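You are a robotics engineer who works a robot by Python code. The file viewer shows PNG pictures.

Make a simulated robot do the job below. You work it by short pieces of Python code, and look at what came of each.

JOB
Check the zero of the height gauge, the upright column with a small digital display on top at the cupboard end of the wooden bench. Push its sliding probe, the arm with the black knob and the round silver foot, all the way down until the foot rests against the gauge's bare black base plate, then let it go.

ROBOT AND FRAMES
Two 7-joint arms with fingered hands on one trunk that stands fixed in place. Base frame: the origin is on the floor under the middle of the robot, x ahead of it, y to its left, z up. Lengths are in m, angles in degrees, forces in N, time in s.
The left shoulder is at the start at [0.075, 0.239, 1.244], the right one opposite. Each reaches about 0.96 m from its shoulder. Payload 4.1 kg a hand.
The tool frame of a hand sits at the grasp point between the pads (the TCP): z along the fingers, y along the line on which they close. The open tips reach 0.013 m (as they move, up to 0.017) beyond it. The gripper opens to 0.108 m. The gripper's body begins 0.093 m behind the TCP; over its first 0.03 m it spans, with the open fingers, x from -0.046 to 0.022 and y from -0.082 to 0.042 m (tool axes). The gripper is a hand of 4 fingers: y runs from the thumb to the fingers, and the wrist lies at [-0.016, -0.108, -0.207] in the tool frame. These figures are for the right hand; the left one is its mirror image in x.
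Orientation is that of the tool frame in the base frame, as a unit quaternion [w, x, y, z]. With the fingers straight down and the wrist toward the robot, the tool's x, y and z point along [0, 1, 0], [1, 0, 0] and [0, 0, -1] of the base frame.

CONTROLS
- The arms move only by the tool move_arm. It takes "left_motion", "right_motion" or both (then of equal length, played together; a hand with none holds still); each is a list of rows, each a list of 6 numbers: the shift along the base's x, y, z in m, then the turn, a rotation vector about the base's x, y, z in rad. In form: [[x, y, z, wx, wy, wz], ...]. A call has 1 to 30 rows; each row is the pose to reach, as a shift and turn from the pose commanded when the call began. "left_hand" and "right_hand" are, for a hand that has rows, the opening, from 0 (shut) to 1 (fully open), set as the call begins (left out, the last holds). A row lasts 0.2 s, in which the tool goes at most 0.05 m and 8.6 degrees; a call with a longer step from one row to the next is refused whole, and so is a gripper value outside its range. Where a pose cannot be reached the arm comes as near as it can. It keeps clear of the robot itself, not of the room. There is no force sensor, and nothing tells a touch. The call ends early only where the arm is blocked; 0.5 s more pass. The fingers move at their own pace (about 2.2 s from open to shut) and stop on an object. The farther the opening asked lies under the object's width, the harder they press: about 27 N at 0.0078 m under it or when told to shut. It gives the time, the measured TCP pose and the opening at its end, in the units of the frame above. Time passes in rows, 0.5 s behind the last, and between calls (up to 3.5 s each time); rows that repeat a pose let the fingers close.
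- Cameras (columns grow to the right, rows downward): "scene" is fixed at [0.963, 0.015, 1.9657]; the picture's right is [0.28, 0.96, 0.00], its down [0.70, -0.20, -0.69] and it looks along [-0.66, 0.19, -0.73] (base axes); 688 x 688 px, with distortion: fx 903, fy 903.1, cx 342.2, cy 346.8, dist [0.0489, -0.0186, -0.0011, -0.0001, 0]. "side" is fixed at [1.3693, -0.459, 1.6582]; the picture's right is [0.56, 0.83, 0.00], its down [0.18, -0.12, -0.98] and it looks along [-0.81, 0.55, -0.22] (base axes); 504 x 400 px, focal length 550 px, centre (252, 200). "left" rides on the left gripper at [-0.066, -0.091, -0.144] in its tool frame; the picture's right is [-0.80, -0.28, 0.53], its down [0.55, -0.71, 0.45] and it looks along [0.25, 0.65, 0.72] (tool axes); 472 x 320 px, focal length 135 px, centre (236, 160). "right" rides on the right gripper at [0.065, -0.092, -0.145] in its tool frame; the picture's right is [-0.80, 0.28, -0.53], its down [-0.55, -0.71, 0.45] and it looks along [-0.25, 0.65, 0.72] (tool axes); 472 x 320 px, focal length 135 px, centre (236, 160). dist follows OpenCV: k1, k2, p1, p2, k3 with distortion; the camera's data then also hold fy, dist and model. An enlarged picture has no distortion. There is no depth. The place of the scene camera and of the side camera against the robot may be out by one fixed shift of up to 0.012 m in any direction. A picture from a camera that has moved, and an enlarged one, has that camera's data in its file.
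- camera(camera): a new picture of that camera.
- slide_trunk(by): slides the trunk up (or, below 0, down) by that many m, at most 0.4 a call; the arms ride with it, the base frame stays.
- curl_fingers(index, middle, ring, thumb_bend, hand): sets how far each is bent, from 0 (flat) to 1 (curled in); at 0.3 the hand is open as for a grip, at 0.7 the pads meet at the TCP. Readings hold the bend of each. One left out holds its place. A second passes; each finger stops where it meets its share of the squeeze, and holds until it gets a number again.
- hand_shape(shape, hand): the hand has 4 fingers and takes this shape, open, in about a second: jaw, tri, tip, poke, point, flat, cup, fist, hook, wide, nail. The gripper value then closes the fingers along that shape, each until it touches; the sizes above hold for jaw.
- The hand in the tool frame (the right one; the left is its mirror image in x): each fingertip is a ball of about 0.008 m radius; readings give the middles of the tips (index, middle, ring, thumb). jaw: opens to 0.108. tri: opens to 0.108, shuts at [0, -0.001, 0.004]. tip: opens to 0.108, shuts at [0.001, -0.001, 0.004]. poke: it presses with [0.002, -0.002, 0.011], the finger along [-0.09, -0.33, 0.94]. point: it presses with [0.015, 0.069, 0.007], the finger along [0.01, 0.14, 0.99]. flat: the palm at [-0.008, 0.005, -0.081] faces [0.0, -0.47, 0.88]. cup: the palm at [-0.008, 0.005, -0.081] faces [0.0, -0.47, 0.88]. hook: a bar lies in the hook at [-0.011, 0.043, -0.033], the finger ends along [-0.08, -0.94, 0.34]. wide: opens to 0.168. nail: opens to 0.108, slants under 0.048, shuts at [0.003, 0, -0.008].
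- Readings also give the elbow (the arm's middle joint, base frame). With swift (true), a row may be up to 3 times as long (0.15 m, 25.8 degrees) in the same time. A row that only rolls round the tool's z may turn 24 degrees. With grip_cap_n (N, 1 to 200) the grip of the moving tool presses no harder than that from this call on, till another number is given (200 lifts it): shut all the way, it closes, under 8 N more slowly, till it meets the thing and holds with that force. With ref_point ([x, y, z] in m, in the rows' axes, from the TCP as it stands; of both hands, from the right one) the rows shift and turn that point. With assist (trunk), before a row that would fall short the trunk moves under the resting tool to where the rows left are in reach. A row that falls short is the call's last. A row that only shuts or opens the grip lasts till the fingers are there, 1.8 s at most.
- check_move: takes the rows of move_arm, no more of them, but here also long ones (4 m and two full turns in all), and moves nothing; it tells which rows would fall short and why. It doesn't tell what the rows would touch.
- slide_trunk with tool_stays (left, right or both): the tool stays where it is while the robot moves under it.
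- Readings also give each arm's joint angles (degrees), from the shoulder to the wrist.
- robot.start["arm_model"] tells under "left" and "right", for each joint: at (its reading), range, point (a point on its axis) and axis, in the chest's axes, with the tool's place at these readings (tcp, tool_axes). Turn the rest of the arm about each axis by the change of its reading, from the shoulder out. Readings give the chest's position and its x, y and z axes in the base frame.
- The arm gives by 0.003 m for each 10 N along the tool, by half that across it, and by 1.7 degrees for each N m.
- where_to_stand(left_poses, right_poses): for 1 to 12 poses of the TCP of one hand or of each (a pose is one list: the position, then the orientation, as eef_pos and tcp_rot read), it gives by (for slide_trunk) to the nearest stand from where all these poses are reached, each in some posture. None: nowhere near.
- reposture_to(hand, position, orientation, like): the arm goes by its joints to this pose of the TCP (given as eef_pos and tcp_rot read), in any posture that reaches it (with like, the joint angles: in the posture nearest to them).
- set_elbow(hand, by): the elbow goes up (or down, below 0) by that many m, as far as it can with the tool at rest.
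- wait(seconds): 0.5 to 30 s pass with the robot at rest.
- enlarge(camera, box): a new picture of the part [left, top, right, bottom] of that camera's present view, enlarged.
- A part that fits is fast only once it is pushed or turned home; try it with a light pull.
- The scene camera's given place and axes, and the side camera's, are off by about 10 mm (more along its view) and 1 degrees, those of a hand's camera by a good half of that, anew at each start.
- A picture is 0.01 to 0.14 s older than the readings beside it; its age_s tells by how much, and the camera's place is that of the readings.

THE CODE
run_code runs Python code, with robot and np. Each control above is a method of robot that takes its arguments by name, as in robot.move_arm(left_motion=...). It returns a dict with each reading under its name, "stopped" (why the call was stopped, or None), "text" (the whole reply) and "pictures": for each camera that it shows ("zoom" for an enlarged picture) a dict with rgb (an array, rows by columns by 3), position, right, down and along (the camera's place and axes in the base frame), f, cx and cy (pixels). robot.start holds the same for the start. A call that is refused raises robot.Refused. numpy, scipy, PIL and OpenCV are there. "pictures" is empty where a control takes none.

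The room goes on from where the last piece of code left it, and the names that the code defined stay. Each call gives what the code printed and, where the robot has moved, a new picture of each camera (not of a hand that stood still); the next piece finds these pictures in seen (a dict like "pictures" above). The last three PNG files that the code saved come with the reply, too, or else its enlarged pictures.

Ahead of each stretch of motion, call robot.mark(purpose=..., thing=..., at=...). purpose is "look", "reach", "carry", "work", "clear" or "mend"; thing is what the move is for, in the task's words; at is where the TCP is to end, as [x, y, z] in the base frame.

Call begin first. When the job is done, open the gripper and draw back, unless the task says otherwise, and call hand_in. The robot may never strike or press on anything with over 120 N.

Request:
begin()

```text
The code runs in /workdir/runs/start0.
time: 0.0
left_eef_pos: [0.3798, 0.3054, 1.582]
left_tcp_rot: [0.001, 0.707, 0.707, -0.001]
left_finger_gap: 0.1075
left_shape: jaw
left_bend: [0.3, 0.3, 0.3, 0.3]
left_fingertips: [[-0.0093, 0.0612, 0.0044], [0.01, 0.0612, 0.0039], [0.0285, 0.0617, -0.0004], [0.0071, -0.0614, 0.0018]]
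left_joint angles: [14.8, 145.7, 38.7, 90.4, 137.7, -92.0, 35.2]
left_elbow: [0.0352, 0.4377, 1.5681]
right_eef_pos: [0.662, -0.0501, 1.4945]
right_tcp_rot: [0.0, 0.708, 0.707, -0.002]
right_finger_gap: 0.1078
right_shape: jaw
right_bend: [0.3, 0.3, 0.3, 0.3]
right_fingertips: [[0.0096, 0.0614, 0.0039], [-0.0096, 0.0623, 0.0045], [-0.0276, 0.0612, -0.0002], [-0.0068, -0.0614, 0.0019]]
right_joint angles: [125.4, 43.6, -70.9, 75.1, 91.9, -96.2, 59.6]
right_elbow: [0.3736, -0.3014, 1.5214]
trunk travel left (down, up): [-0.75, 0.19]
chest position: [0.0038, 0.0012, 1.243]
chest axes: [[1.0, 0.0002, -0.0029], [-0.0002, 1.0, -0.0009], [0.0029, 0.0009, 1.0]]
at 0 s; pictures: scene, right, left, side
```

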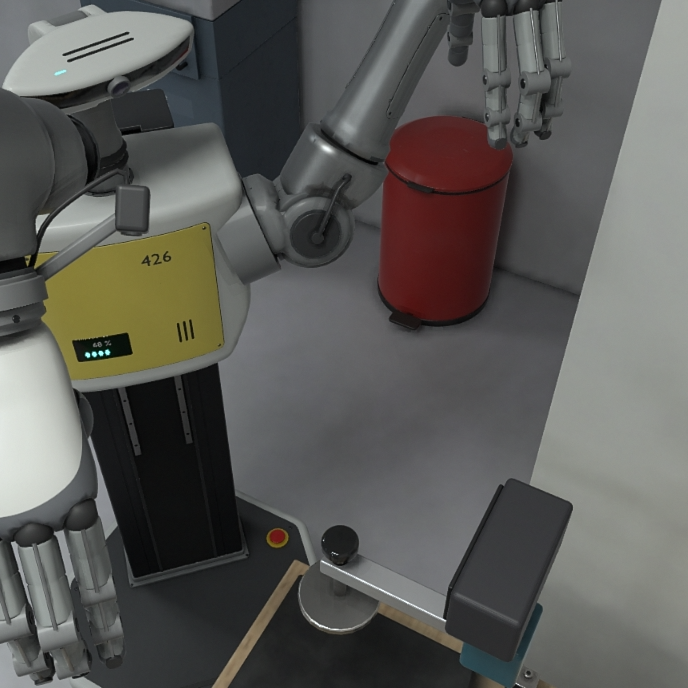

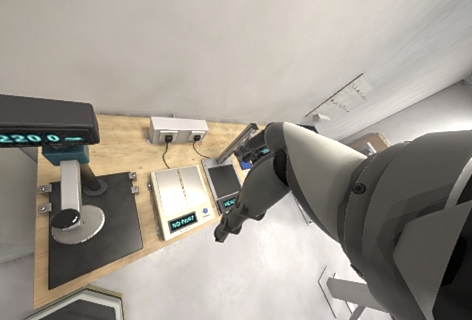

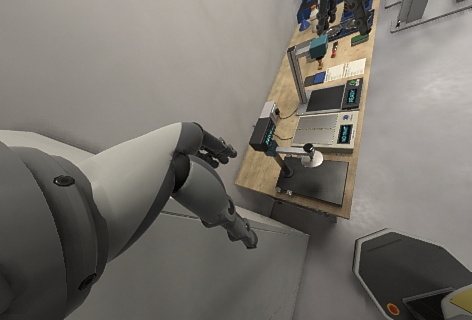

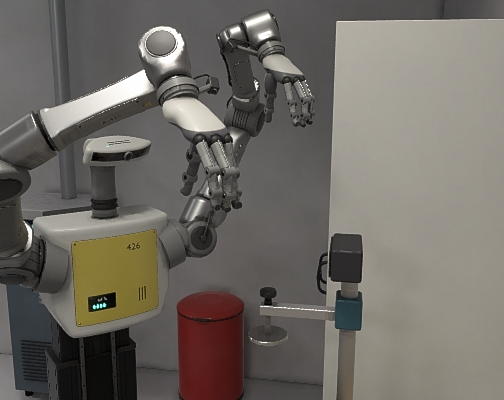

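```python
import numpy as np, cv2
from PIL import Image
S=robot.start
print(S.keys())
for k,p in S['pictures'].items():
    print(k,{a:(np.round(b,4).tolist() if not isinstance(b,str) else b) for a,b in p.items() if a!='rgb'})
print(S['arm_model'])
z1=robot.enlarge(camera='scene',box=[260,440,600,688])
z2=robot.enlarge(camera='side',box=[230,220,390,400])
z3=robot.enlarge(camera='right',box=[0,80,180,320])
```

```text
dict_keys(['stopped', 'text', 'time', 'left_eef_pos', 'left_tcp_rot', 'left_finger_gap', 'left_shape', 'left_bend', 'left_fingertips', 'left_joint angles', 'left_elbow', 'right_eef_pos', 'right_tcp_rot', 'right_finger_gap', 'right_shape', 'right_bend', 'right_fingertips', 'right_joint angles', 'right_elbow', 'trunk travel left (down, up)', 'chest position', 'chest axes', 'pictures', 'arm_model'])
scene {'position': [0.963, 0.015, 1.9657], 'right': [0.2761, 0.9611, 0.0], 'down': [0.698, -0.2005, -0.6875], 'along': [-0.6607, 0.1898, -0.7262], 'f': 903.0, 'cx': 342.2, 'cy': 346.8, 'fy': 903.1, 'dist': [0.0489, -0.0186, -0.0011, -0.0001, 0.0], 'model': 'radial', 'age_s': 0.021}
right {'position': [0.5696, 0.0144, 1.6395], 'right': [0.2844, -0.7971, 0.5327], 'down': [-0.705, -0.5505, -0.4472], 'along': [0.6496, -0.2483, -0.7185], 'f': 135.0, 'cx': 236.0, 'cy': 160.0, 'age_s': 0.015}
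left {'position': [0.2882, 0.2394, 1.7254], 'right': [-0.2813, -0.7993, -0.531], 'down': [-0.7065, 0.547, -0.4491], 'along': [0.6495, 0.2488, -0.7186], 'f': 135.0, 'cx': 236.0, 'cy': 160.0, 'age_s': 0.037}
side {'position': [1.3693, -0.459, 1.6582], 'right': [0.5638, 0.8259, 0.0], 'down': [0.1784, -0.1218, -0.9764], 'along': [-0.8064, 0.5505, -0.216], 'f': 549.5, 'cx': 252.0, 'cy': 200.0, 'age_s': 0.047}
{'left': {'at': [14.85, 145.7, 38.69, 90.45, 137.71, -91.95, 35.18], 'range': [[-66.0, 170.0], [-23.0, 147.0], [-147.0, 147.0], [2.0, 144.0], [-164.0, 164.0], [-115.0, 115.0], [-172.0, 172.0]], 'point': [[0.0664, 0.1645, 0.0006], [0.0719, 0.2379, 0.0014], [0.0533, 0.3032, 0.094], [0.0297, 0.4377, 0.3268], [0.0912, 0.3946, 0.4076], [0.2622, 0.3187, 0.5477], [0.2956, 0.3187, 0.504]], 'axis': [[0.0009, -0.9551, -0.2964], [0.9659, -0.0759, 0.2475], [0.1619, -0.5688, -0.8063], [0.7615, 0.5918, -0.2646], [-0.6289, 0.5756, -0.5226], [-0.4576, -0.8175, -0.3497], [-0.6067, -0.0004, 0.7949]], 'slides': [False, False, False, False, False, False, False], 'tcp': [0.3717, 0.3026, 0.3414], 'tool_axes': [[-0.0005, 1.0, 0.0001], [1.0, 0.0005, 0.0061], [0.0061, 0.0001, -1.0]]}, 'right': {'at': [125.35, 43.56, -70.93, 75.13, 91.86, -96.18, 59.64], 'range': [[-66.0, 170.0], [-23.0, 147.0], [-147.0, 147.0], [2.0, 144.0], [-164.0, 164.0], [-115.0, 115.0], [-172.0, 172.0]], 'point': [[0.0664, -0.1668, 0.0003], [0.084, -0.2303, 0.0331], [0.1677, -0.2615, 0.1053], [0.3679, -0.3041, 0.2812], [0.4243, -0.2295, 0.3397], [0.5441, -0.07, 0.4615], [0.5774, -0.07, 0.4177]], 'axis': [[-0.0009, -0.9556, 0.2946], [0.5809, -0.2403, -0.7777], [0.7289, -0.2717, 0.6284], [-0.6673, -0.0773, 0.7407], [0.3346, 0.8575, 0.3909], [0.6866, -0.5059, 0.5221], [0.6056, 0.0008, -0.7957]], 'slides': [False, False, False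, False, False, False, False], 'tcp': [0.6533, -0.0536, 0.2551], 'tool_axes': [[-0.0001, 1.0, 0.001], [1.0, 0.0001, 0.0048], [0.0048, 0.001, -1.0]]}}
at 0 s; pictures: 002_zoom.png, 003_zoom.png, 004_zoom.png
```

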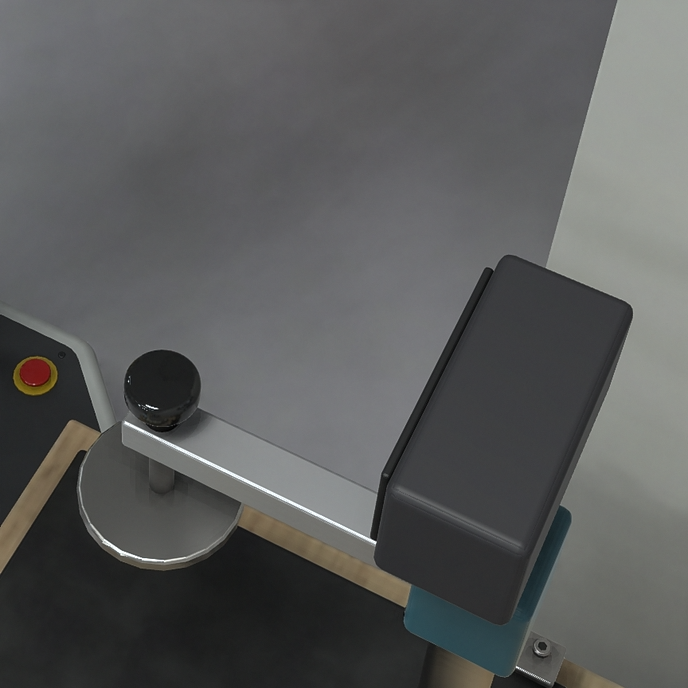

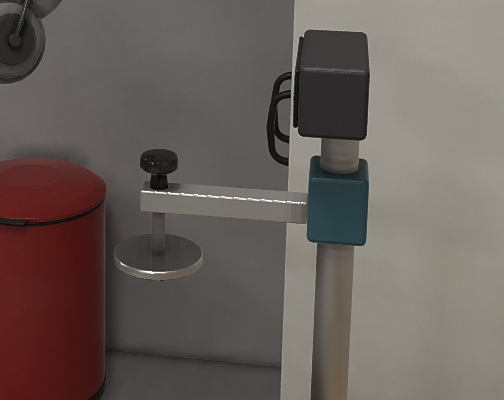

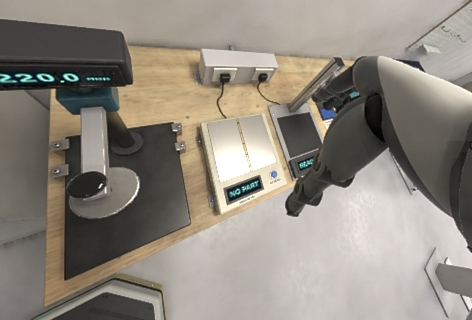

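```python
def info(z):
    p=z['pictures']['zoom']; print(p['rgb'].shape,{a:(np.round(b,4).tolist() if not isinstance(b,str) else b) for a,b in p.items() if a!='rgb'}); return p
p1=info(z1);p2=info(z2);p3=info(z3)
zs=info(robot.enlarge(camera='scene',box=[280,510,420,650]))
zd=info(robot.enlarge(camera='side',box=[235,275,335,355]))
zl=info(robot.enlarge(camera='left',box=[230,110,380,230]))
```

```text
(688, 688, 3) {'position': [0.963, 0.015, 1.9657], 'right': [0.2761, 0.9611, 0.0], 'down': [0.698, -0.2005, -0.6875], 'along': [-0.6607, 0.1898, -0.7262], 'f': 1833.0, 'cx': 166.6, 'cy': -11.4, 'age_s': 0.021}
(400, 504, 3) {'position': [1.3693, -0.459, 1.6582], 'right': [0.5638, 0.8259, 0.0], 'down': [0.1784, -0.1218, -0.9764], 'along': [-0.8064, 0.5505, -0.216], 'f': 1221.1, 'cx': 123.1, 'cy': -44.4, 'age_s': 0.047}
(320, 472, 3) {'position': [0.5696, 0.0144, 1.6395], 'right': [0.2844, -0.7971, 0.5327], 'down': [-0.705, -0.5505, -0.4472], 'along': [0.6496, -0.2483, -0.7185], 'f': 180.0, 'cx': 314.7, 'cy': 106.7, 'age_s': 0.015}
(688, 688, 3) {'position': [0.963, 0.015, 1.9657], 'right': [0.2761, 0.9611, 0.0], 'down': [0.698, -0.2005, -0.6875], 'along': [-0.6607, 0.1898, -0.7262], 'f': 4444.0, 'cx': 305.6, 'cy': -800.1, 'age_s': 0.021}
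(400, 504, 3) {'position': [1.3693, -0.459, 1.6582], 'right': [0.5638, 0.8259, 0.0], 'down': [0.1784, -0.1218, -0.9764], 'along': [-0.8064, 0.5505, -0.216], 'f': 2747.5, 'cx': 87.0, 'cy': -375.0, 'age_s': 0.047}
(320, 472, 3) {'position': [0.2882, 0.2394, 1.7254], 'right': [-0.2813, -0.7993, -0.531], 'down': [-0.7065, 0.547, -0.4491], 'along': [0.6495, 0.2488, -0.7186], 'f': 359.9, 'cx': 52.0, 'cy': 133.3, 'age_s': 0.037}
at 0 s; pictures: 005_zoom.png, 006_zoom.png, 007_zoom.png
```

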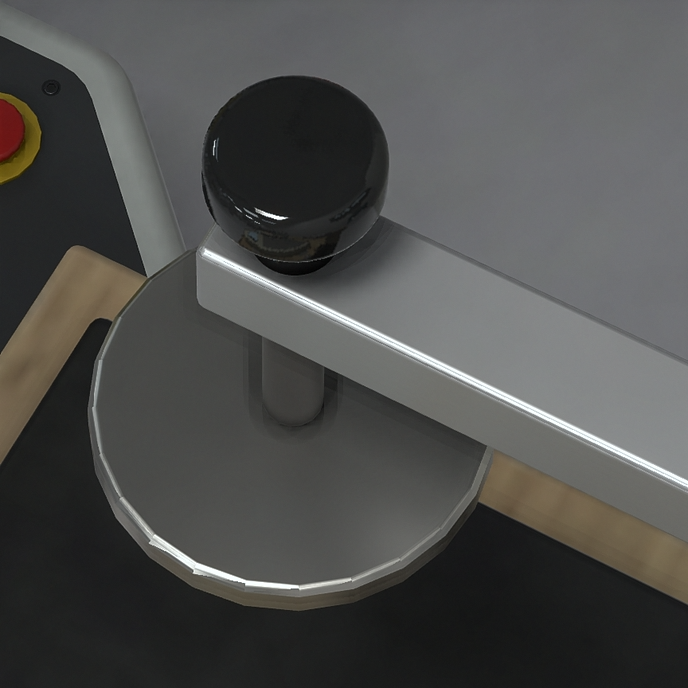

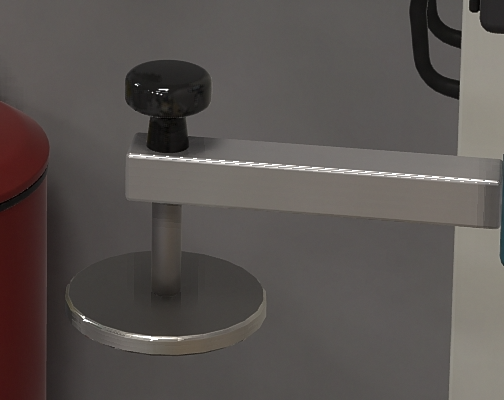

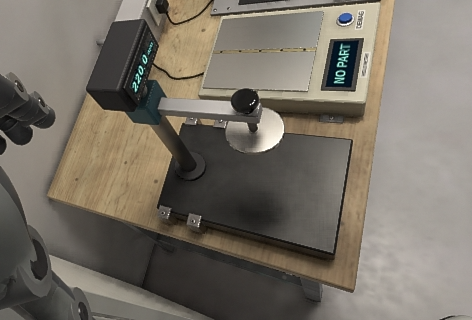

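```python
zr=info(robot.enlarge(camera='right',box=[20,160,160,300]))
zr2=info(robot.enlarge(camera='right',box=[0,90,120,170]))
zl2=info(robot.enlarge(camera='left',box=[270,130,350,190]))
```

```text
(320, 472, 3) {'position': [0.5696, 0.0144, 1.6395], 'right': [0.2844, -0.7971, 0.5327], 'down': [-0.705, -0.5505, -0.4472], 'along': [0.6496, -0.2483, -0.7185], 'f': 308.5, 'cx': 539.4, 'cy': 0.0, 'age_s': 0.015}
(320, 472, 3) {'position': [0.5696, 0.0144, 1.6395], 'right': [0.2844, -0.7971, 0.5327], 'down': [-0.705, -0.5505, -0.4472], 'along': [0.6496, -0.2483, -0.7185], 'f': 530.9, 'cx': 928.3, 'cy': 278.0, 'age_s': 0.015}
(320, 472, 3) {'position': [0.2882, 0.2394, 1.7254], 'right': [-0.2813, -0.7993, -0.531], 'down': [-0.7065, 0.547, -0.4491], 'along': [0.6495, 0.2488, -0.7186], 'f': 719.9, 'cx': -158.7, 'cy': 160.0, 'age_s': 0.037}
at 0 s; pictures: 008_zoom.png, 009_zoom.png, 010_zoom.png
```

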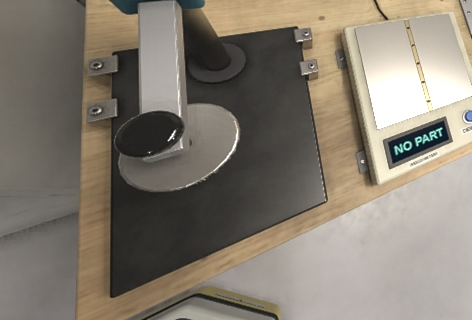

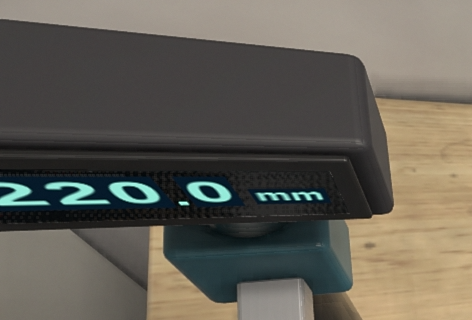

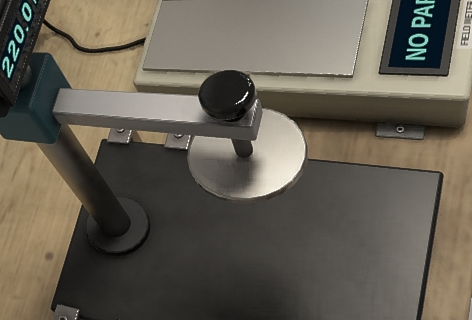

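```python
def ray(p,uv):
    d=np.array(p['along'])+(uv[0]-p['cx'])/p['f']*np.array(p['right'])+(uv[1]-p['cy'])/p['f']*np.array(p['down'])
    return np.array(p['position']),d/np.linalg.norm(d)
def proj(p,X):
    d=np.array(X)-np.array(p['position']); z=d@np.array(p['along'])
    return np.array([p['cx']+p['f']*(d@np.array(p['right']))/z,p['cy']+p['f']*(d@np.array(p['down']))/z])
def tri(obs):
    A=np.zeros((3,3));b=np.zeros(3);R=[ray(p,uv) for p,uv in obs]
    for o,d in R:
        M=np.eye(3)-np.outer(d,d);A+=M;b+=M@o
    X=np.linalg.solve(A,b)
    return X.round(4),[round(float(np.linalg.norm(np.cross(X-o,d))),4) for o,d in R]
def onz(p,uv,z):
    o,d=ray(p,uv);return (o+d*(z-o[2])/d[2]).round(4)
ko=[(zs,(295,146)),(zd,(168,73)),(zl2,(226,92)),(zr,(148,132))]
print('knob top',tri(ko)); print(' hand cams',tri(ko[2:])); print(' fixed',tri(ko[:2]))
fo=[(zs,(293,403)),(zd,(166,294)),(zl2,(245,153))]
print('foot top',tri(fo))
print('plate corners')
print(tri([(zl,(334,254)),(zr,(111,295)),(p1,(84,448))]))
print(tri([(zl,(352,139)),(zr,(327,201))]))
print(tri([(zl,(183,124)),(zr,(297,27))]))
print('col foot',tri([(zl2,(117,224)),(zr,(216,60))]))
print('disp top near-right corner',tri([(p1,(390,490)),(p2,(303,68)),(zr2,(356,56))]))
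for nm,p,a,b in [('s',zs,(202,170),(389,170)),('d',zd,(125,88),(212,88))]:
    K=tri(ko)[0]; z=(K-np.array(p['position']))@np.array(p['along']); print(nm,(b[0]-a[0])/p['f']*z)
for uv in [(500,255),(633,305),(527,555),(390,490)]:
    print(uv,onz(p1,uv,1.36))
```

```text
knob top (array([0.5603, 0.132 , 1.2656]), [0.0077, 0.0061, 0.003, 0.009])
 hand cams (array([0.5627, 0.1335, 1.2678]), [0.0058, 0.0058])
 fixed (array([0.5487, 0.1353, 1.2556]), [0.0037, 0.0037])
foot top (array([0.5584, 0.1293, 1.1715]), [0.006, 0.0053, 0.003])
plate corners
(array([0.409 , 0.1269, 0.9598]), [0.007, 0.0119, 0.0054])
(array([ 0.5603, -0.0219,  0.9569]), [0.0099, 0.0099])
(array([0.7714, 0.1969, 0.9678]), [0.008, 0.008])
col foot (array([0.666 , 0.2387, 0.9825]), [0.0093, 0.0093])
disp top near-right corner (array([0.6968, 0.1795, 1.3864]), [0.0108, 0.0215, 0.0241])
s 0.033523794232673265
d 0.03364500414922657
(500, 255) [0.5898 0.261  1.36  ]
(633, 305) [0.6261 0.3016 1.36  ]
(527, 555) [0.7109 0.2194 1.36  ]
(390, 490) [0.6741 0.182  1.36  ]
at 0 s; pictures: none, as the robot has not moved
```

```python
from scipy.spatial.transform import Rotation as Rot
def Rq(q): return Rot.from_quat([q[1],q[2],q[3],q[0]])
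def tips(r,h): return np.array(r[h+'_eef_pos'])+Rq(r[h+'_tcp_rot']).apply(np.array(r[h+'_fingertips']))
def draw(p,pts,name,scale=1):
    im=np.ascontiguousarray(p['rgb']).copy()
    if scale!=1: im=cv2.resize(im,None,fx=scale,fy=scale,interpolation=cv2.INTER_CUBIC)
    for X in pts:
        u=proj(p,X)*scale
        if np.all(np.abs(u)<5000): cv2.drawMarker(im,(int(round(u[0])),int(round(u[1]))),(255,0,0),cv2.MARKER_CROSS,10,1)
    Image.fromarray(im).save(name)
T=np.vstack([tips(S,'left'),tips(S,'right')])
a=robot.enlarge(camera='scene',box=[0,530,158,688])['pictures']['zoom'];draw(a,T,'a.png')
b=robot.enlarge(camera='scene',box=[430,20,590,180])['pictures']['zoom'];draw(b,T,'b.png')
c=robot.enlarge(camera='side',box=[160,85,330,220])['pictures']['zoom'];draw(c,T,'c.png',2)
R0=Rq(S['right_tcp_rot']);P0=np.array(S['right_eef_pos'])
Rdown=Rot.from_matrix(np.array([[0,1,0],[1,0,0],[0,0,-1]]).T)
for yaw,tilt in [(45,0),(45,15),(35,15)]:
    Rt=Rot.from_euler('z',yaw,degrees=True)*Rot.from_euler('y',-tilt,degrees=True)*Rdown
    w=(Rt*R0.inv()).as_rotvec()
    rows=[list(np.array([0.56,0.132,z])-P0)+list(w) for z in (1.33,1.27,1.2,1.12,1.04)]
    print(yaw,tilt,Rt.apply([-0.09,-0.33,0.94]).round(2),robot.check_move(right_motion=rows)['text'])
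```

```text
45 0 [-0.17 -0.3  -0.94] every row is in reach
right fingertips at the last pose, as now bent (base frame): [[0.595, 0.179, 1.037], [0.609, 0.167, 1.037], [0.622, 0.154, 1.041], [0.52, 0.082, 1.038]]
45 15 [ 0.01 -0.12 -0.99] every row is in reach
right fingertips at the last pose, as now bent (base frame): [[0.594, 0.179, 1.053], [0.608, 0.166, 1.053], [0.62, 0.152, 1.057], [0.522, 0.084, 1.023]]
35 15 [-0.01 -0.12 -0.99] every row is in reach
right fingertips at the last pose, as now bent (base frame): [[0.602, 0.172, 1.053], [0.614, 0.157, 1.053], [0.623, 0.141, 1.057], [0.515, 0.091, 1.023]]
at 0 s; pictures: scene, side, a.png, b.png, c.png
```

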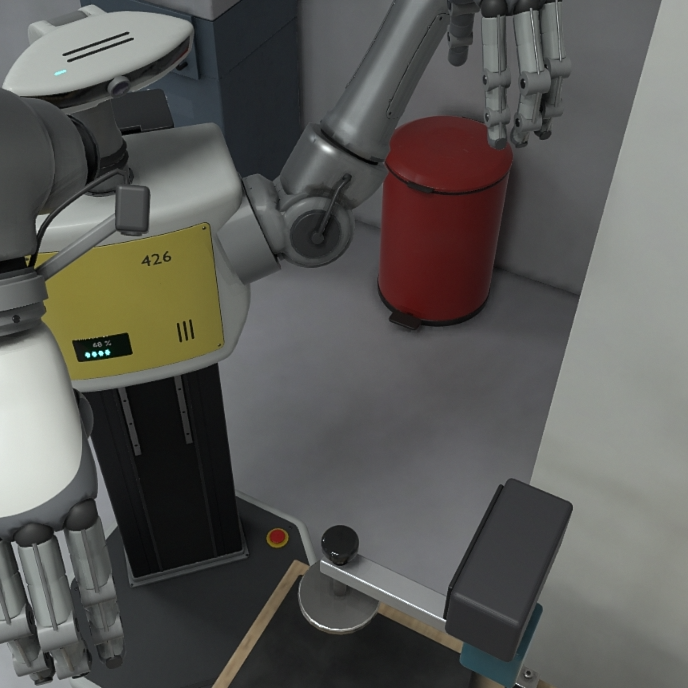

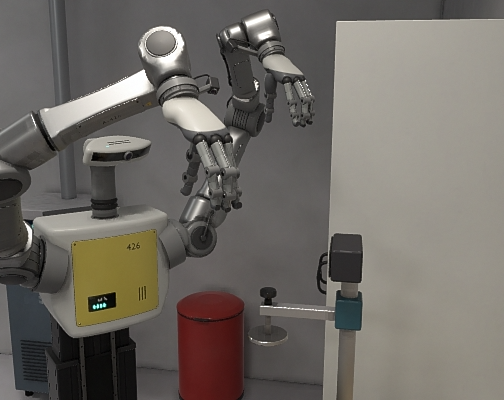

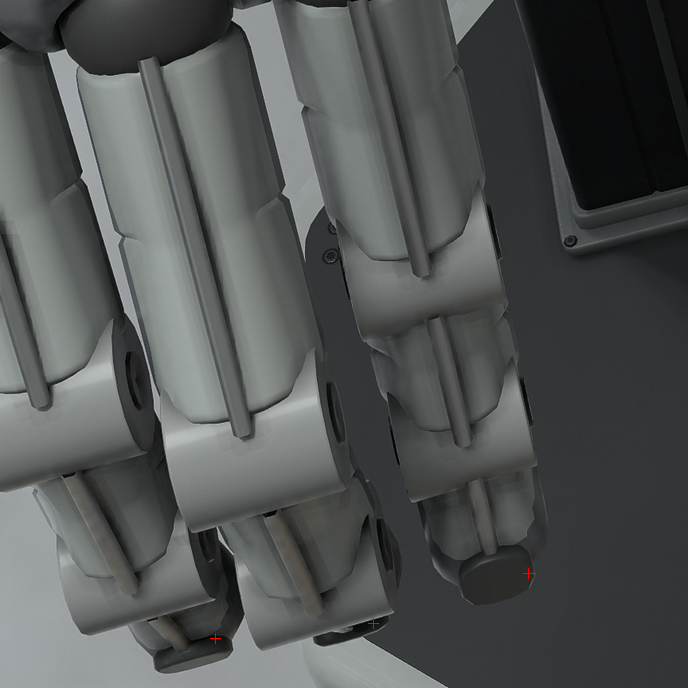

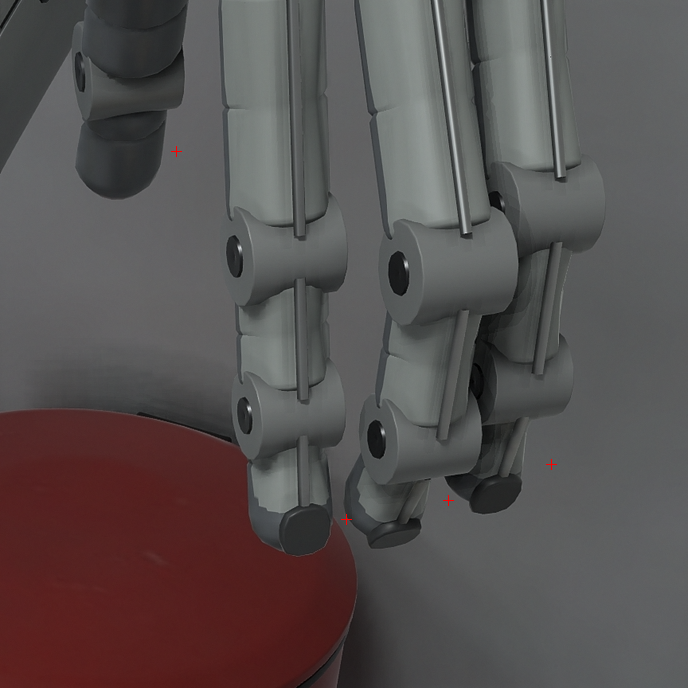

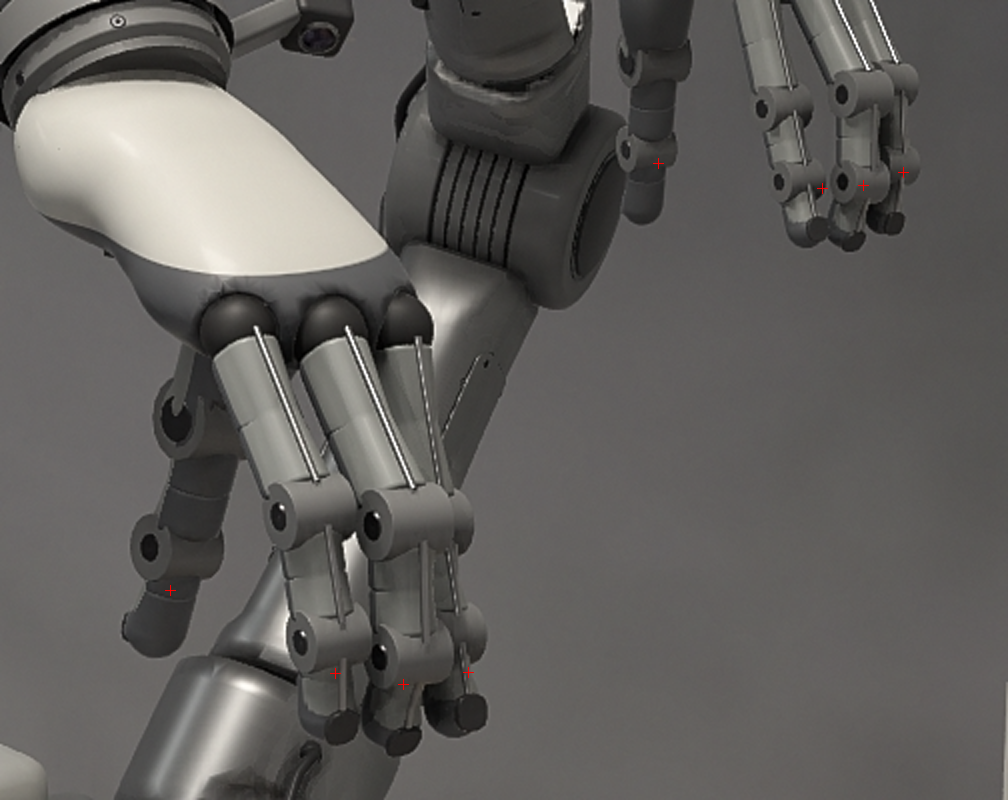

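```python
from scipy.optimize import least_squares
TL=tips(S,'left');TR=tips(S,'right')
known=[('scene',a,(485,538),TR[0],12),('scene',a,(340,580),TR[1],15),('scene',a,(183,600),TR[2],15),
('scene',b,(289,512),TL[0],6),('scene',b,(385,497),TL[1],6),('scene',b,(485,465),TL[2],8),('scene',b,(118,157),TL[3],6),
('side',c,(155/2,628/2),TR[3],2),('side',c,(325/2,712/2),TR[2],2),('side',c,(392/2,722/2),TR[1],2),('side',c,(453/2,708/2),TR[0],2),
('side',c,(642/2,203/2),TL[3],2),('side',c,(805/2,226/2),TL[0],2),('side',c,(886/2,213/2),TL[2],2)]
LM={'knob':[('scene',zs,(295,146),4),('side',zd,(168,73),2),('left',zl2,(226,92),2),('right',zr,(148,132),2)],
'foot':[('scene',zs,(293,403),4),('side',zd,(166,294),2),('left',zl2,(245,153),2),('right',zr,(183,145),4)],
'c1':[('left',zl,(334,254),1.5),('right',zr,(111,295),1.5),('scene',p1,(84,448),3)],
'c2':[('left',zl,(352,139),1.5),('right',zr,(327,201),1.5)],
'c3':[('left',zl,(183,124),1.5),('right',zr,(297,27),1.5)],
'bench':[('left',zl,(354,291),1.5),('scene',p1,(71,417),3),('right',p3,(44,308),1.5)],
'col':[('left',zl2,(117,224),3),('right',zr,(216,60),3)],
'armtip':[('scene',zs,(197,250),4),('side',zd,(126,155),2),('left',zl2,(263,105),3)],
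}
cams=['scene','side','left','right']
def adj(p,e):
    R=Rot.from_rotvec(e[3:]);q=dict(p)
    q['position']=np.array(p['position'])+e[:3]
    for k in('right','down','along'):q[k]=R.apply(p[k])
    return q
def solve(known,LM):
    names=list(LM)
    x0=np.r_[np.zeros(24),np.concatenate([tri([(o[1],o[2]) for o in LM[n]])[0] for n in names])]
    def res(x):
        E={k:x[6*i:6*i+6] for i,k in enumerate(cams)};r=[]
        for k in cams:
            s=(0.009,0.012) if k in('scene','side') else (0.004,0.007)
            r+=list(E[k][:3]/s[0])+list(E[k][3:]/s[1])
        for k,p,uv,X,s in known: r+=list((proj(adj(p,E[k]),X)-uv)/s)
        for i,n in enumerate(names):
            X=x[24+3*i:27+3*i]
            for k,p,uv,s in LM[n]: r+=list((proj(adj(p,E[k]),X)-uv)/s)
        g=lambda n:x[24+3*names.index(n):27+3*names.index(n)]
        r+=list((g('knob')-g('foot'))[:2]/0.0007)
        r+=[(g('c1')[2]-g('c2')[2])/0.001,(g('c1')[2]-g('c3')[2])/0.001]
        return np.array(r)
    o=least_squares(res,x0,loss='soft_l1');C=np.linalg.inv(o.jac.T@o.jac)
    for i,n in enumerate(names):print(n,o.x[24+3*i:27+3*i].round(4),np.sqrt(np.diag(C))[24+3*i:27+3*i].round(4))
    E={k:o.x[6*i:6*i+6] for i,k in enumerate(cams)}
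    for k in cams:print(k,E[k].round(4))
    print(np.abs(o.fun).max(),o.cost)
    return E,{n:o.x[24+3*i:27+3*i] for i,n in enumerate(names)}
E,L=solve(known,LM)
print('display',tri([(adj(p1,E['scene']),(390,490)),(adj(p2,E['side']),(303,68))]))
print('display',tri([(adj(p1,E['scene']),(527,555)),(adj(p2,E['side']),(369,70))]))
```

```text
knob [0.5608 0.1373 1.2708] [0.0022 0.0016 0.0023]
foot [0.561  0.1372 1.1787] [0.0023 0.0018 0.003 ]
c1 [0.4093 0.1325 0.9597] [0.0038 0.0031 0.007 ]
c2 [ 0.5586 -0.0174  0.9598] [0.0036 0.0034 0.0071]
c3 [0.773  0.2031 0.9598] [0.0049 0.0039 0.0071]
bench [0.3557 0.1366 0.9067] [0.0042 0.0036 0.0082]
col [0.6642 0.2432 0.9815] [0.0052 0.0044 0.0118]
armtip [0.5578 0.1195 1.2397] [0.0023 0.0016 0.0026]
scene [ 0.0098  0.0001  0.0015  0.0045  0.004  -0.0083]
side [ 0.0012 -0.003   0.0013  0.0082  0.0074 -0.006 ]
left [ 0.0026  0.002  -0.0001  0.0071 -0.0027  0.0074]
right [-0.0034  0.0002  0.0023 -0.0028  0.0067 -0.0008]
1.0931351103151064 7.799068890403188
display (array([0.6878, 0.1843, 1.3738]), [0.0, 0.0])
display (array([0.7248, 0.2201, 1.3753]), [0.0002, 0.0002])
at 0 s; pictures: none, as the robot has not moved
```

```python
K=L['knob'].copy()
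Rt=Rot.from_euler('z',40,degrees=True)*Rot.from_euler('y',-15,degrees=True)*Rdown
ball=np.array([0.003,0.001,0.0035])   # middle of the pressing tip, tool frame
hover=K+[0,0,0.008+0.025]-Rt.apply(ball)
robot.mark(purpose='reach',thing='black knob of the height gauge probe',at=hover.round(4).tolist())
r=robot.hand_shape(shape='poke',hand='right');print(r['text'])
P0=np.array(r['right_eef_pos']);R0=Rq(r['right_tcp_rot'])
w=(Rt*R0.inv()).as_rotvec()
n=11;rows=[]
C1=np.array([hover[0],hover[1],hover[2]+0.10])
for i in range(1,n+1):
    t=i/n;s=t*t*(3-2*t)
    P=(1-s)**2*P0+2*s*(1-s)*C1+s*s*hover
    rows.append(list(P-P0)+list(w*s))
A=np.array([[0]*6]+rows);print(np.linalg.norm(np.diff(A[:,:3],axis=0),axis=1).round(3),np.degrees(np.linalg.norm(np.diff(A[:,3:],axis=0),axis=1)).round(1))
ck=robot.check_move(right_motion=rows)['text'];print(ck)
if ck.startswith('every row'):
    r=robot.move_arm(right_motion=rows);print(r['text']);print(tips(r,'right').round(4))
```

```text
time: 1.6
left_eef_pos: [0.3799, 0.3052, 1.5821]
left_tcp_rot: [0.001, 0.707, 0.707, -0.002]
left_finger_gap: 0.1075
left_shape: jaw
left_bend: [0.3, 0.3, 0.3, 0.3]
left_fingertips: [[-0.0093, 0.0612, 0.0044], [0.01, 0.0612, 0.0039], [0.0285, 0.0617, -0.0004], [0.0071, -0.0614, 0.0018]]
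left_joint angles: [14.8, 145.7, 38.7, 90.3, 137.8, -92.0, 35.2]
left_elbow: [0.0353, 0.4385, 1.5698]
right_eef_pos: [0.6619, -0.0505, 1.4949]
right_tcp_rot: [0.0, 0.708, 0.707, -0.002]
right_finger_gap: 0.0
right_shape: poke
right_bend: [0.68, 0.92, 0.92, 1.0]
right_fingertips: [[0.0031, 0.0044, 0.0039], [-0.0088, -0.0043, -0.0494], [-0.0274, -0.0077, -0.0537], [0.0069, -0.0017, -0.0423]]
right_joint angles: [125.4, 43.5, -70.9, 75.0, 91.9, -96.3, 59.5]
right_elbow: [0.3727, -0.3043, 1.5245]
trunk travel left (down, up): [-0.75, 0.19]
chest position: [0.0037, 0.0012, 1.243]
chest axes: [[1.0, 0.0, -0.0028], [0.0, 1.0, -0.0009], [0.0028, 0.0009, 1.0]]
[0.011 0.028 0.039 0.043 0.043 0.038 0.032 0.026 0.02  0.013 0.005] [1.  2.7 4.1 5.  5.6 5.8 5.6 5.  4.1 2.7 1. ]
every row is in reach
right fingertips at the last pose, as now bent (base frame): [[0.562, 0.138, 1.304], [0.553, 0.114, 1.353], [0.561, 0.097, 1.357], [0.546, 0.128, 1.347]]
time: 4.9
left_eef_pos: [0.38, 0.3053, 1.582]
left_tcp_rot: [0.001, 0.707, 0.707, -0.002]
left_finger_gap: 0.1075
left_shape: jaw
left_bend: [0.3, 0.3, 0.3, 0.3]
left_fingertips: [[-0.0093, 0.0612, 0.0044], [0.01, 0.0612, 0.0039], [0.0285, 0.0617, -0.0004], [0.0071, -0.0614, 0.0018]]
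left_joint angles: [14.7, 145.8, 38.7, 90.3, 137.8, -92.0, 35.2]
left_elbow: [0.0353, 0.4385, 1.5698]
right_eef_pos: [0.558, 0.1328, 1.3075]
right_tcp_rot: [0.051, 0.417, 0.9, 0.118]
right_finger_gap: 0.0
right_shape: poke
right_bend: [0.71, 0.93, 0.95, 1.0]
right_fingertips: [[0.0031, 0.0011, 0.0031], [-0.0091, -0.0041, -0.0515], [-0.0271, -0.0086, -0.0602], [0.0062, -0.003, -0.0448]]
right_joint angles: [107.5, 41.8, -69.0, 117.6, 67.3, -65.9, 71.0]
right_elbow: [0.4316, -0.32, 1.4204]
right joints allow a turn about the tool's z of: [140.0, -210.0]
trunk travel left (down, up): [-0.75, 0.19]
chest position: [0.0037, 0.0013, 1.2428]
chest axes: [[1.0, 0.0, -0.0028], [0.0, 1.0, -0.0011], [0.0028, 0.0011, 1.0]]
[[0.5574 0.1364 1.3048]
 [0.5511 0.1146 1.3562]
 [0.5577 0.0965 1.3633]
 [0.5433 0.128  1.3501]]
at 5 s; pictures: scene, right, side
```

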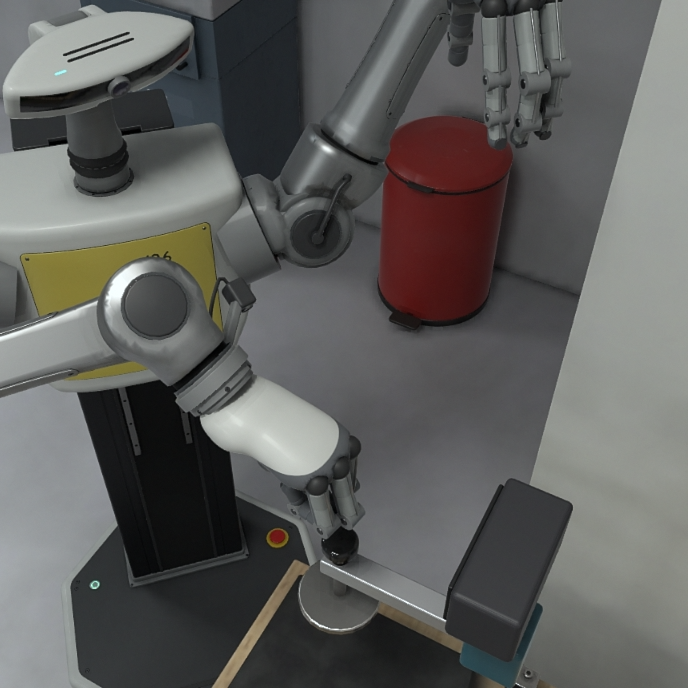

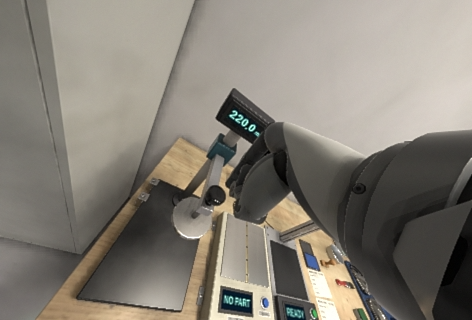

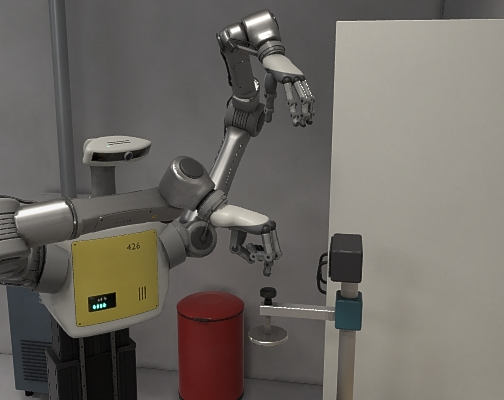

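```python
tip=tips(r,'right')[0]
def zoom(cam,box): return robot.enlarge(camera=cam,box=box)['pictures']['zoom']
h1=zoom('side',[225,245,315,316]);draw(adj(h1,E['side']),[tip,K],'a.png',2)
h2=zoom('right',[180,160,270,221]);draw(h2,[tip,K],'b.png',2)
h3=zoom('left',[275,125,355,180]);draw(adj(h3,E['left']),[tip,K],'c.png',2)
```

```text
at 5 s; pictures: a.png, b.png, c.png
```

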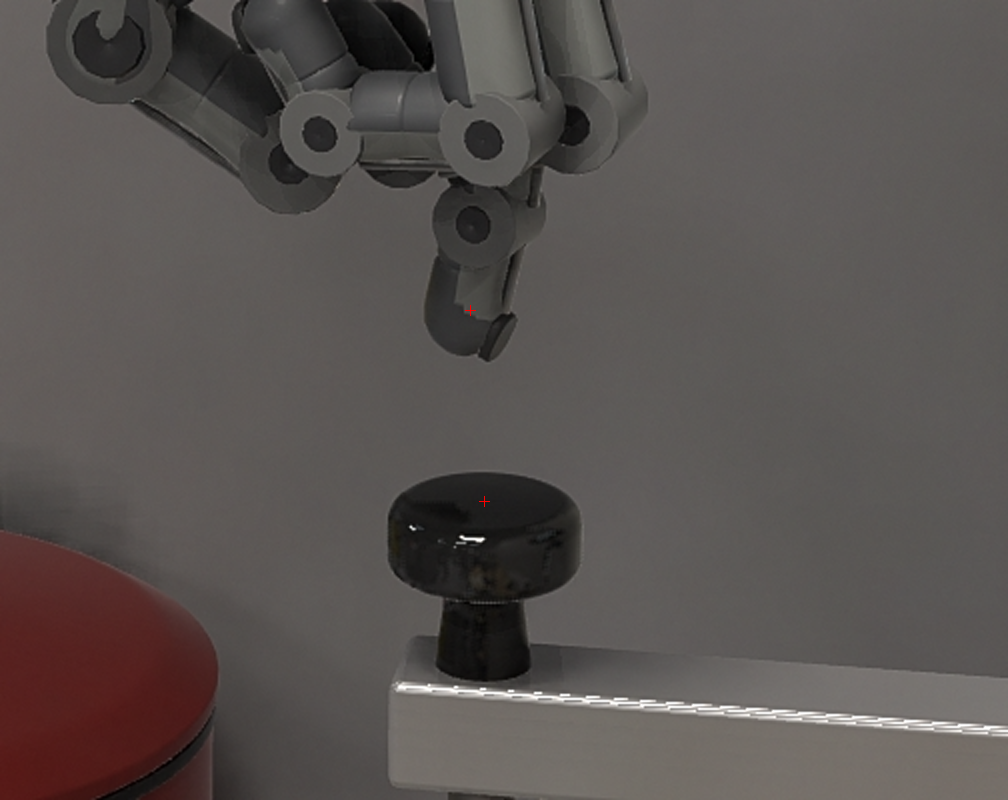

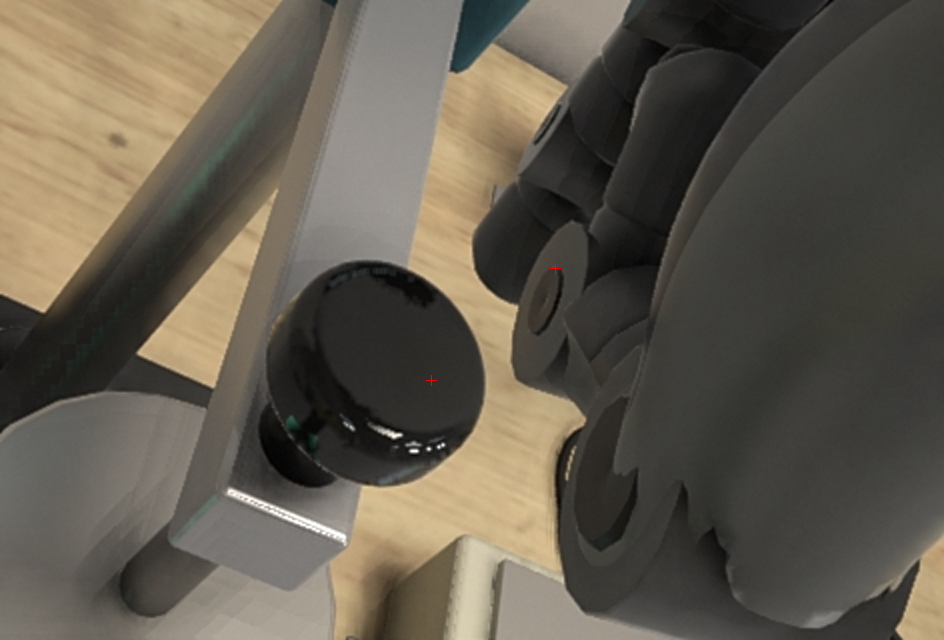

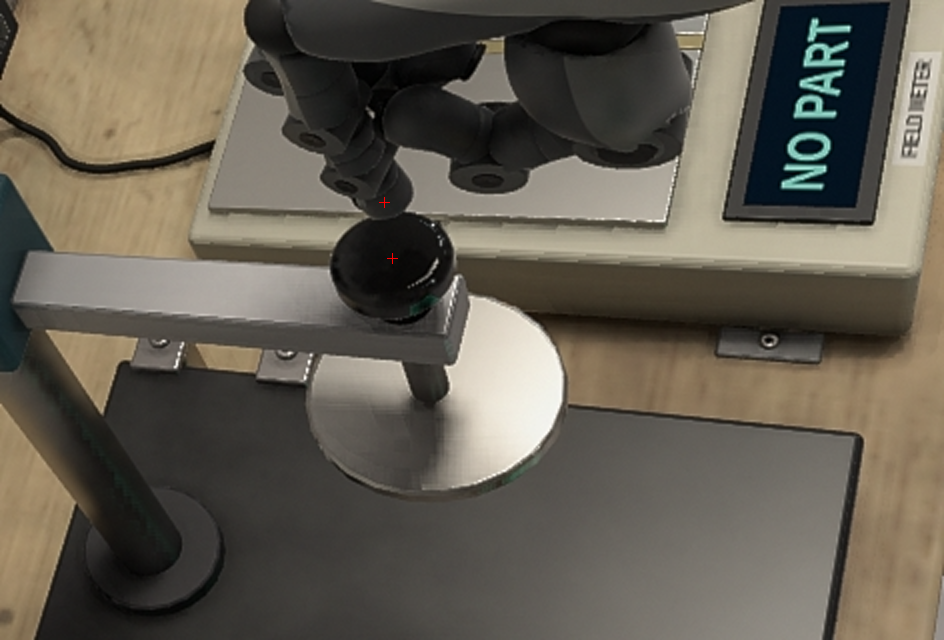

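```python
h1a=adj(h1,E['side']);h3a=adj(h3,E['left'])
tm=tri([(h1a,(466/2,313/2)),(h2,(527/2,248/2)),(h3a,(383/2,190/2))]);km=tri([(h1a,(484/2,502/2)),(h2,(392/2,352/2)),(h3a,(392/2,253/2))])
print(tm,km,km[0]-tm[0],K-tip)
d=0.5*((km[0]-tm[0])+(K-tip));print(d)
dz=d[2]+0.008-0.015
Pc=np.array(r['right_eef_pos'])
goal=Pc+[d[0],d[1],dz]
robot.mark(purpose='work',thing='sliding probe of the height gauge',at=goal.round(4).tolist())
rows=[[d[0]*u,d[1]*u,dz*s,0,0,0] for u,s in [(0.5,0.18),(1,0.42),(1,0.62),(1,0.81),(1,1)]]
r=robot.move_arm(right_motion=rows);print(r['text']);print(tips(r,'right')[0].round(4))
zoom('right',[170,70,290,230]);zoom('side',[225,245,365,356]);
```

```text
(array([0.5573, 0.137 , 1.3052]), [0.0015, 0.0039, 0.0037]) (array([0.5591, 0.1395, 1.2711]), [0.0015, 0.0042, 0.0038]) [ 0.0018  0.0025 -0.0341] [ 0.00339756  0.00094592 -0.03397951]
[ 0.00259878  0.00172296 -0.03403975]
time: 6.3
left_eef_pos: [0.38, 0.3052, 1.582]
left_tcp_rot: [0.001, 0.707, 0.707, -0.002]
left_finger_gap: 0.1075
left_shape: jaw
left_bend: [0.3, 0.3, 0.3, 0.3]
left_fingertips: [[-0.0093, 0.0612, 0.0044], [0.01, 0.0612, 0.0039], [0.0285, 0.0617, -0.0004], [0.0071, -0.0614, 0.0018]]
left_joint angles: [14.7, 145.8, 38.7, 90.3, 137.8, -92.0, 35.1]
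left_elbow: [0.0353, 0.4385, 1.5698]
right_eef_pos: [0.5639, 0.1348, 1.2657]
right_tcp_rot: [0.051, 0.417, 0.899, 0.119]
right_finger_gap: 0.0
right_shape: poke
right_bend: [0.71, 0.93, 0.95, 1.0]
right_fingertips: [[0.0017, 0.0017, 0.004], [-0.0091, -0.0041, -0.0515], [-0.0271, -0.0086, -0.0602], [0.0062, -0.003, -0.0448]]
right_joint angles: [104.0, 40.9, -71.7, 119.8, 61.1, -64.9, 73.9]
right_elbow: [0.4405, -0.3227, 1.4008]
right joints allow a turn about the tool's z of: [130.0, -210.0]
trunk travel left (down, up): [-0.75, 0.19]
chest position: [0.0035, 0.0012, 1.2427]
chest axes: [[1.0, 0.0, -0.0027], [0.0, 1.0, -0.001], [0.0027, 0.001, 1.0]]
[0.5648 0.1378 1.2623]
at 6 s; pictures: scene, right, side, 026_zoom.png, 027_zoom.png
```

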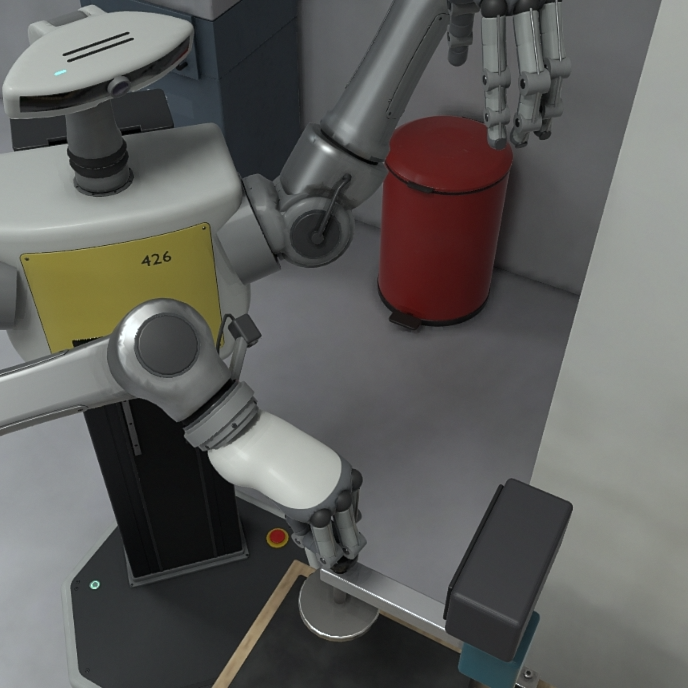

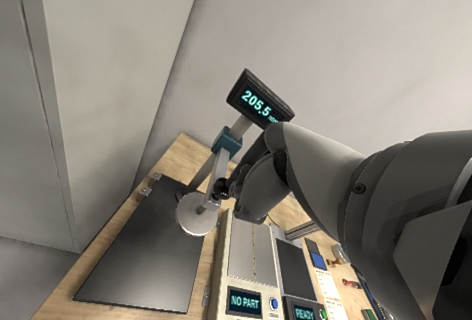

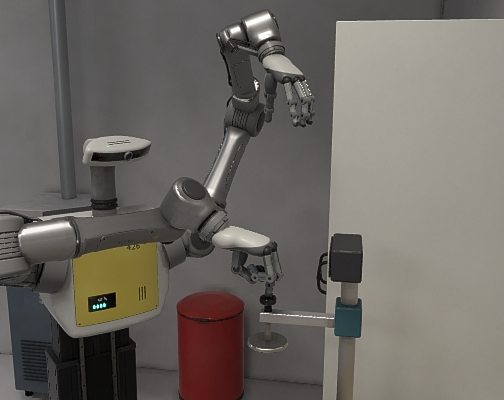

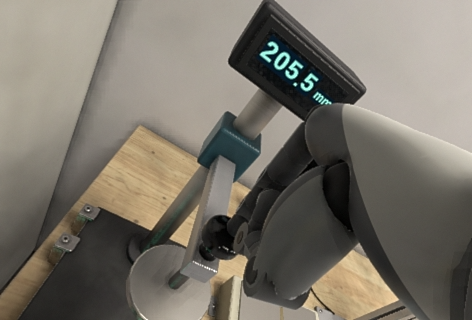

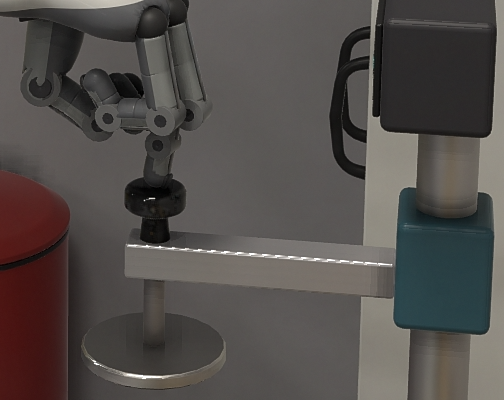

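```python
D=0.2055+0.002
steps=np.array([8,16,21,22,22,22,22,21,18,14,9,6,4,2.5]);steps=steps/steps.sum()*D
zz=np.cumsum(steps)
rows=[[-0.002*min(1,z/0.06),0,-z,0,0,0] for z in zz]
ck=robot.check_move(right_motion=rows)['text'];print(ck)
if ck.startswith('every row'):
    robot.mark(purpose='work',thing='sliding probe of the height gauge, down onto the base plate',at=(goal+[-0.002,0,-D]).round(4).tolist())
    r=robot.move_arm(right_motion=rows);print(r['text']);print(tips(r,'right')[0].round(4))
    zoom('right',[170,0,350,122]);zoom('right',[150,140,290,235]);zoom('left',[240,120,360,201]);
```

```text
every row is in reach
right fingertips at the last pose, as now bent (base frame): [[0.561, 0.137, 1.055], [0.553, 0.116, 1.107], [0.56, 0.098, 1.114], [0.546, 0.129, 1.1]]
time: 9.6
left_eef_pos: [0.3796, 0.3049, 1.5822]
left_tcp_rot: [0.001, 0.707, 0.707, -0.001]
left_finger_gap: 0.1075
left_shape: jaw
left_bend: [0.3, 0.3, 0.3, 0.3]
left_fingertips: [[-0.0093, 0.0612, 0.0044], [0.01, 0.0612, 0.0039], [0.0285, 0.0617, -0.0004], [0.0071, -0.0614, 0.0018]]
left_joint angles: [14.6, 145.9, 38.8, 90.0, 137.8, -92.1, 35.0]
left_elbow: [0.0351, 0.4374, 1.5695]
right_eef_pos: [0.5605, 0.133, 1.0607]
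right_tcp_rot: [0.056, 0.419, 0.899, 0.12]
right_finger_gap: 0.0
right_shape: poke
right_bend: [0.72, 0.93, 0.95, 1.0]
right_fingertips: [[0.0028, -0.0047, 0.0019], [-0.0091, -0.0041, -0.0515], [-0.0271, -0.0086, -0.0602], [0.0066, -0.0047, -0.0434]]
right_joint angles: [83.5, 34.1, -84.8, 122.2, 29.1, -63.9, 82.9]
right_elbow: [0.4666, -0.3223, 1.2461]
right joints allow a turn about the tool's z of: [100.0, -50.0]
trunk travel left (down, up): [-0.75, 0.19]
chest position: [0.003, 0.0012, 1.2423]
chest axes: [[1.0, -0.0001, -0.0023], [0.0001, 1.0, -0.0008], [0.0023, 0.0008, 1.0]]
[0.5556 0.1325 1.0576]
at 10 s; pictures: scene, right, side, 031_zoom.png, 032_zoom.png, 033_zoom.png
```

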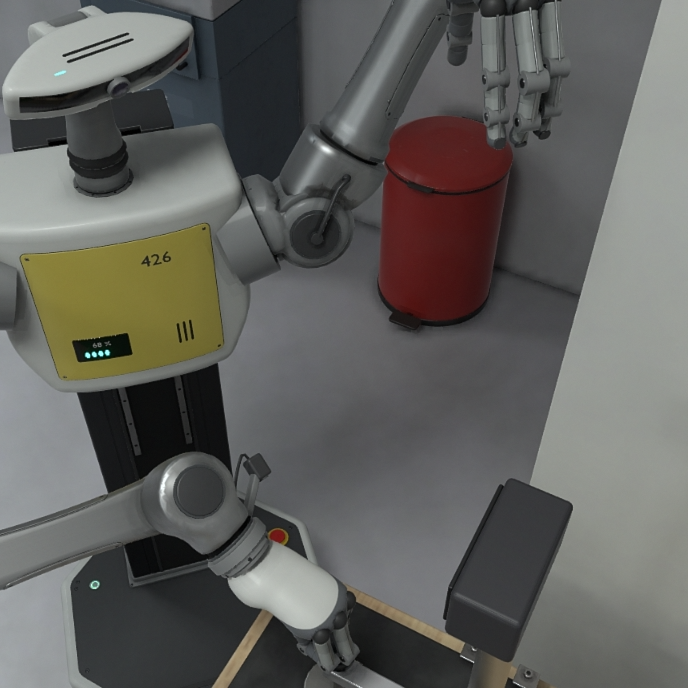

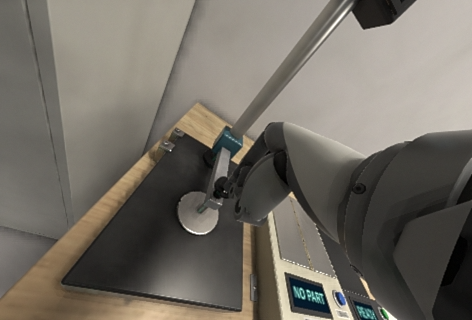

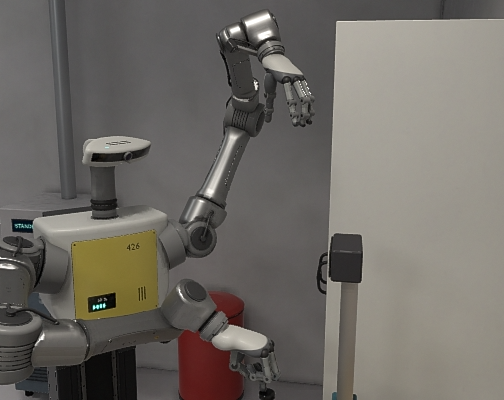

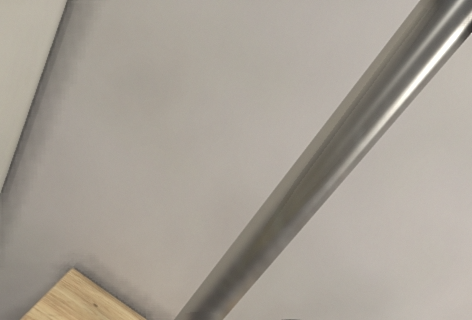

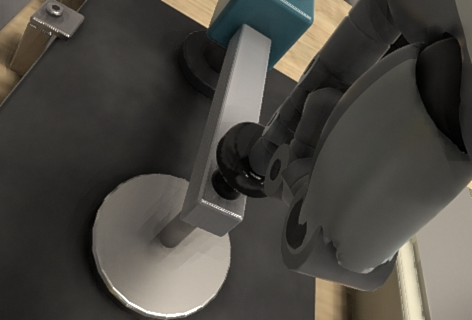

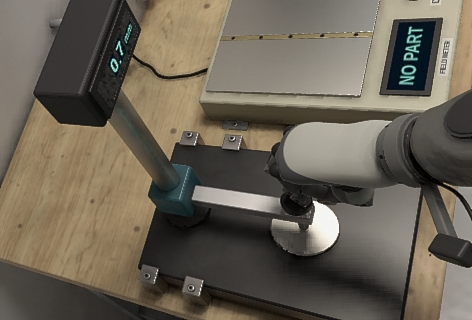

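```python
zoom('left',[250,120,290,160]);zoom('right',[170,170,260,240]);zoom('side',[230,345,310,400]);
```

```text
at 10 s; pictures: 035_zoom.png, 036_zoom.png, 037_zoom.png
```

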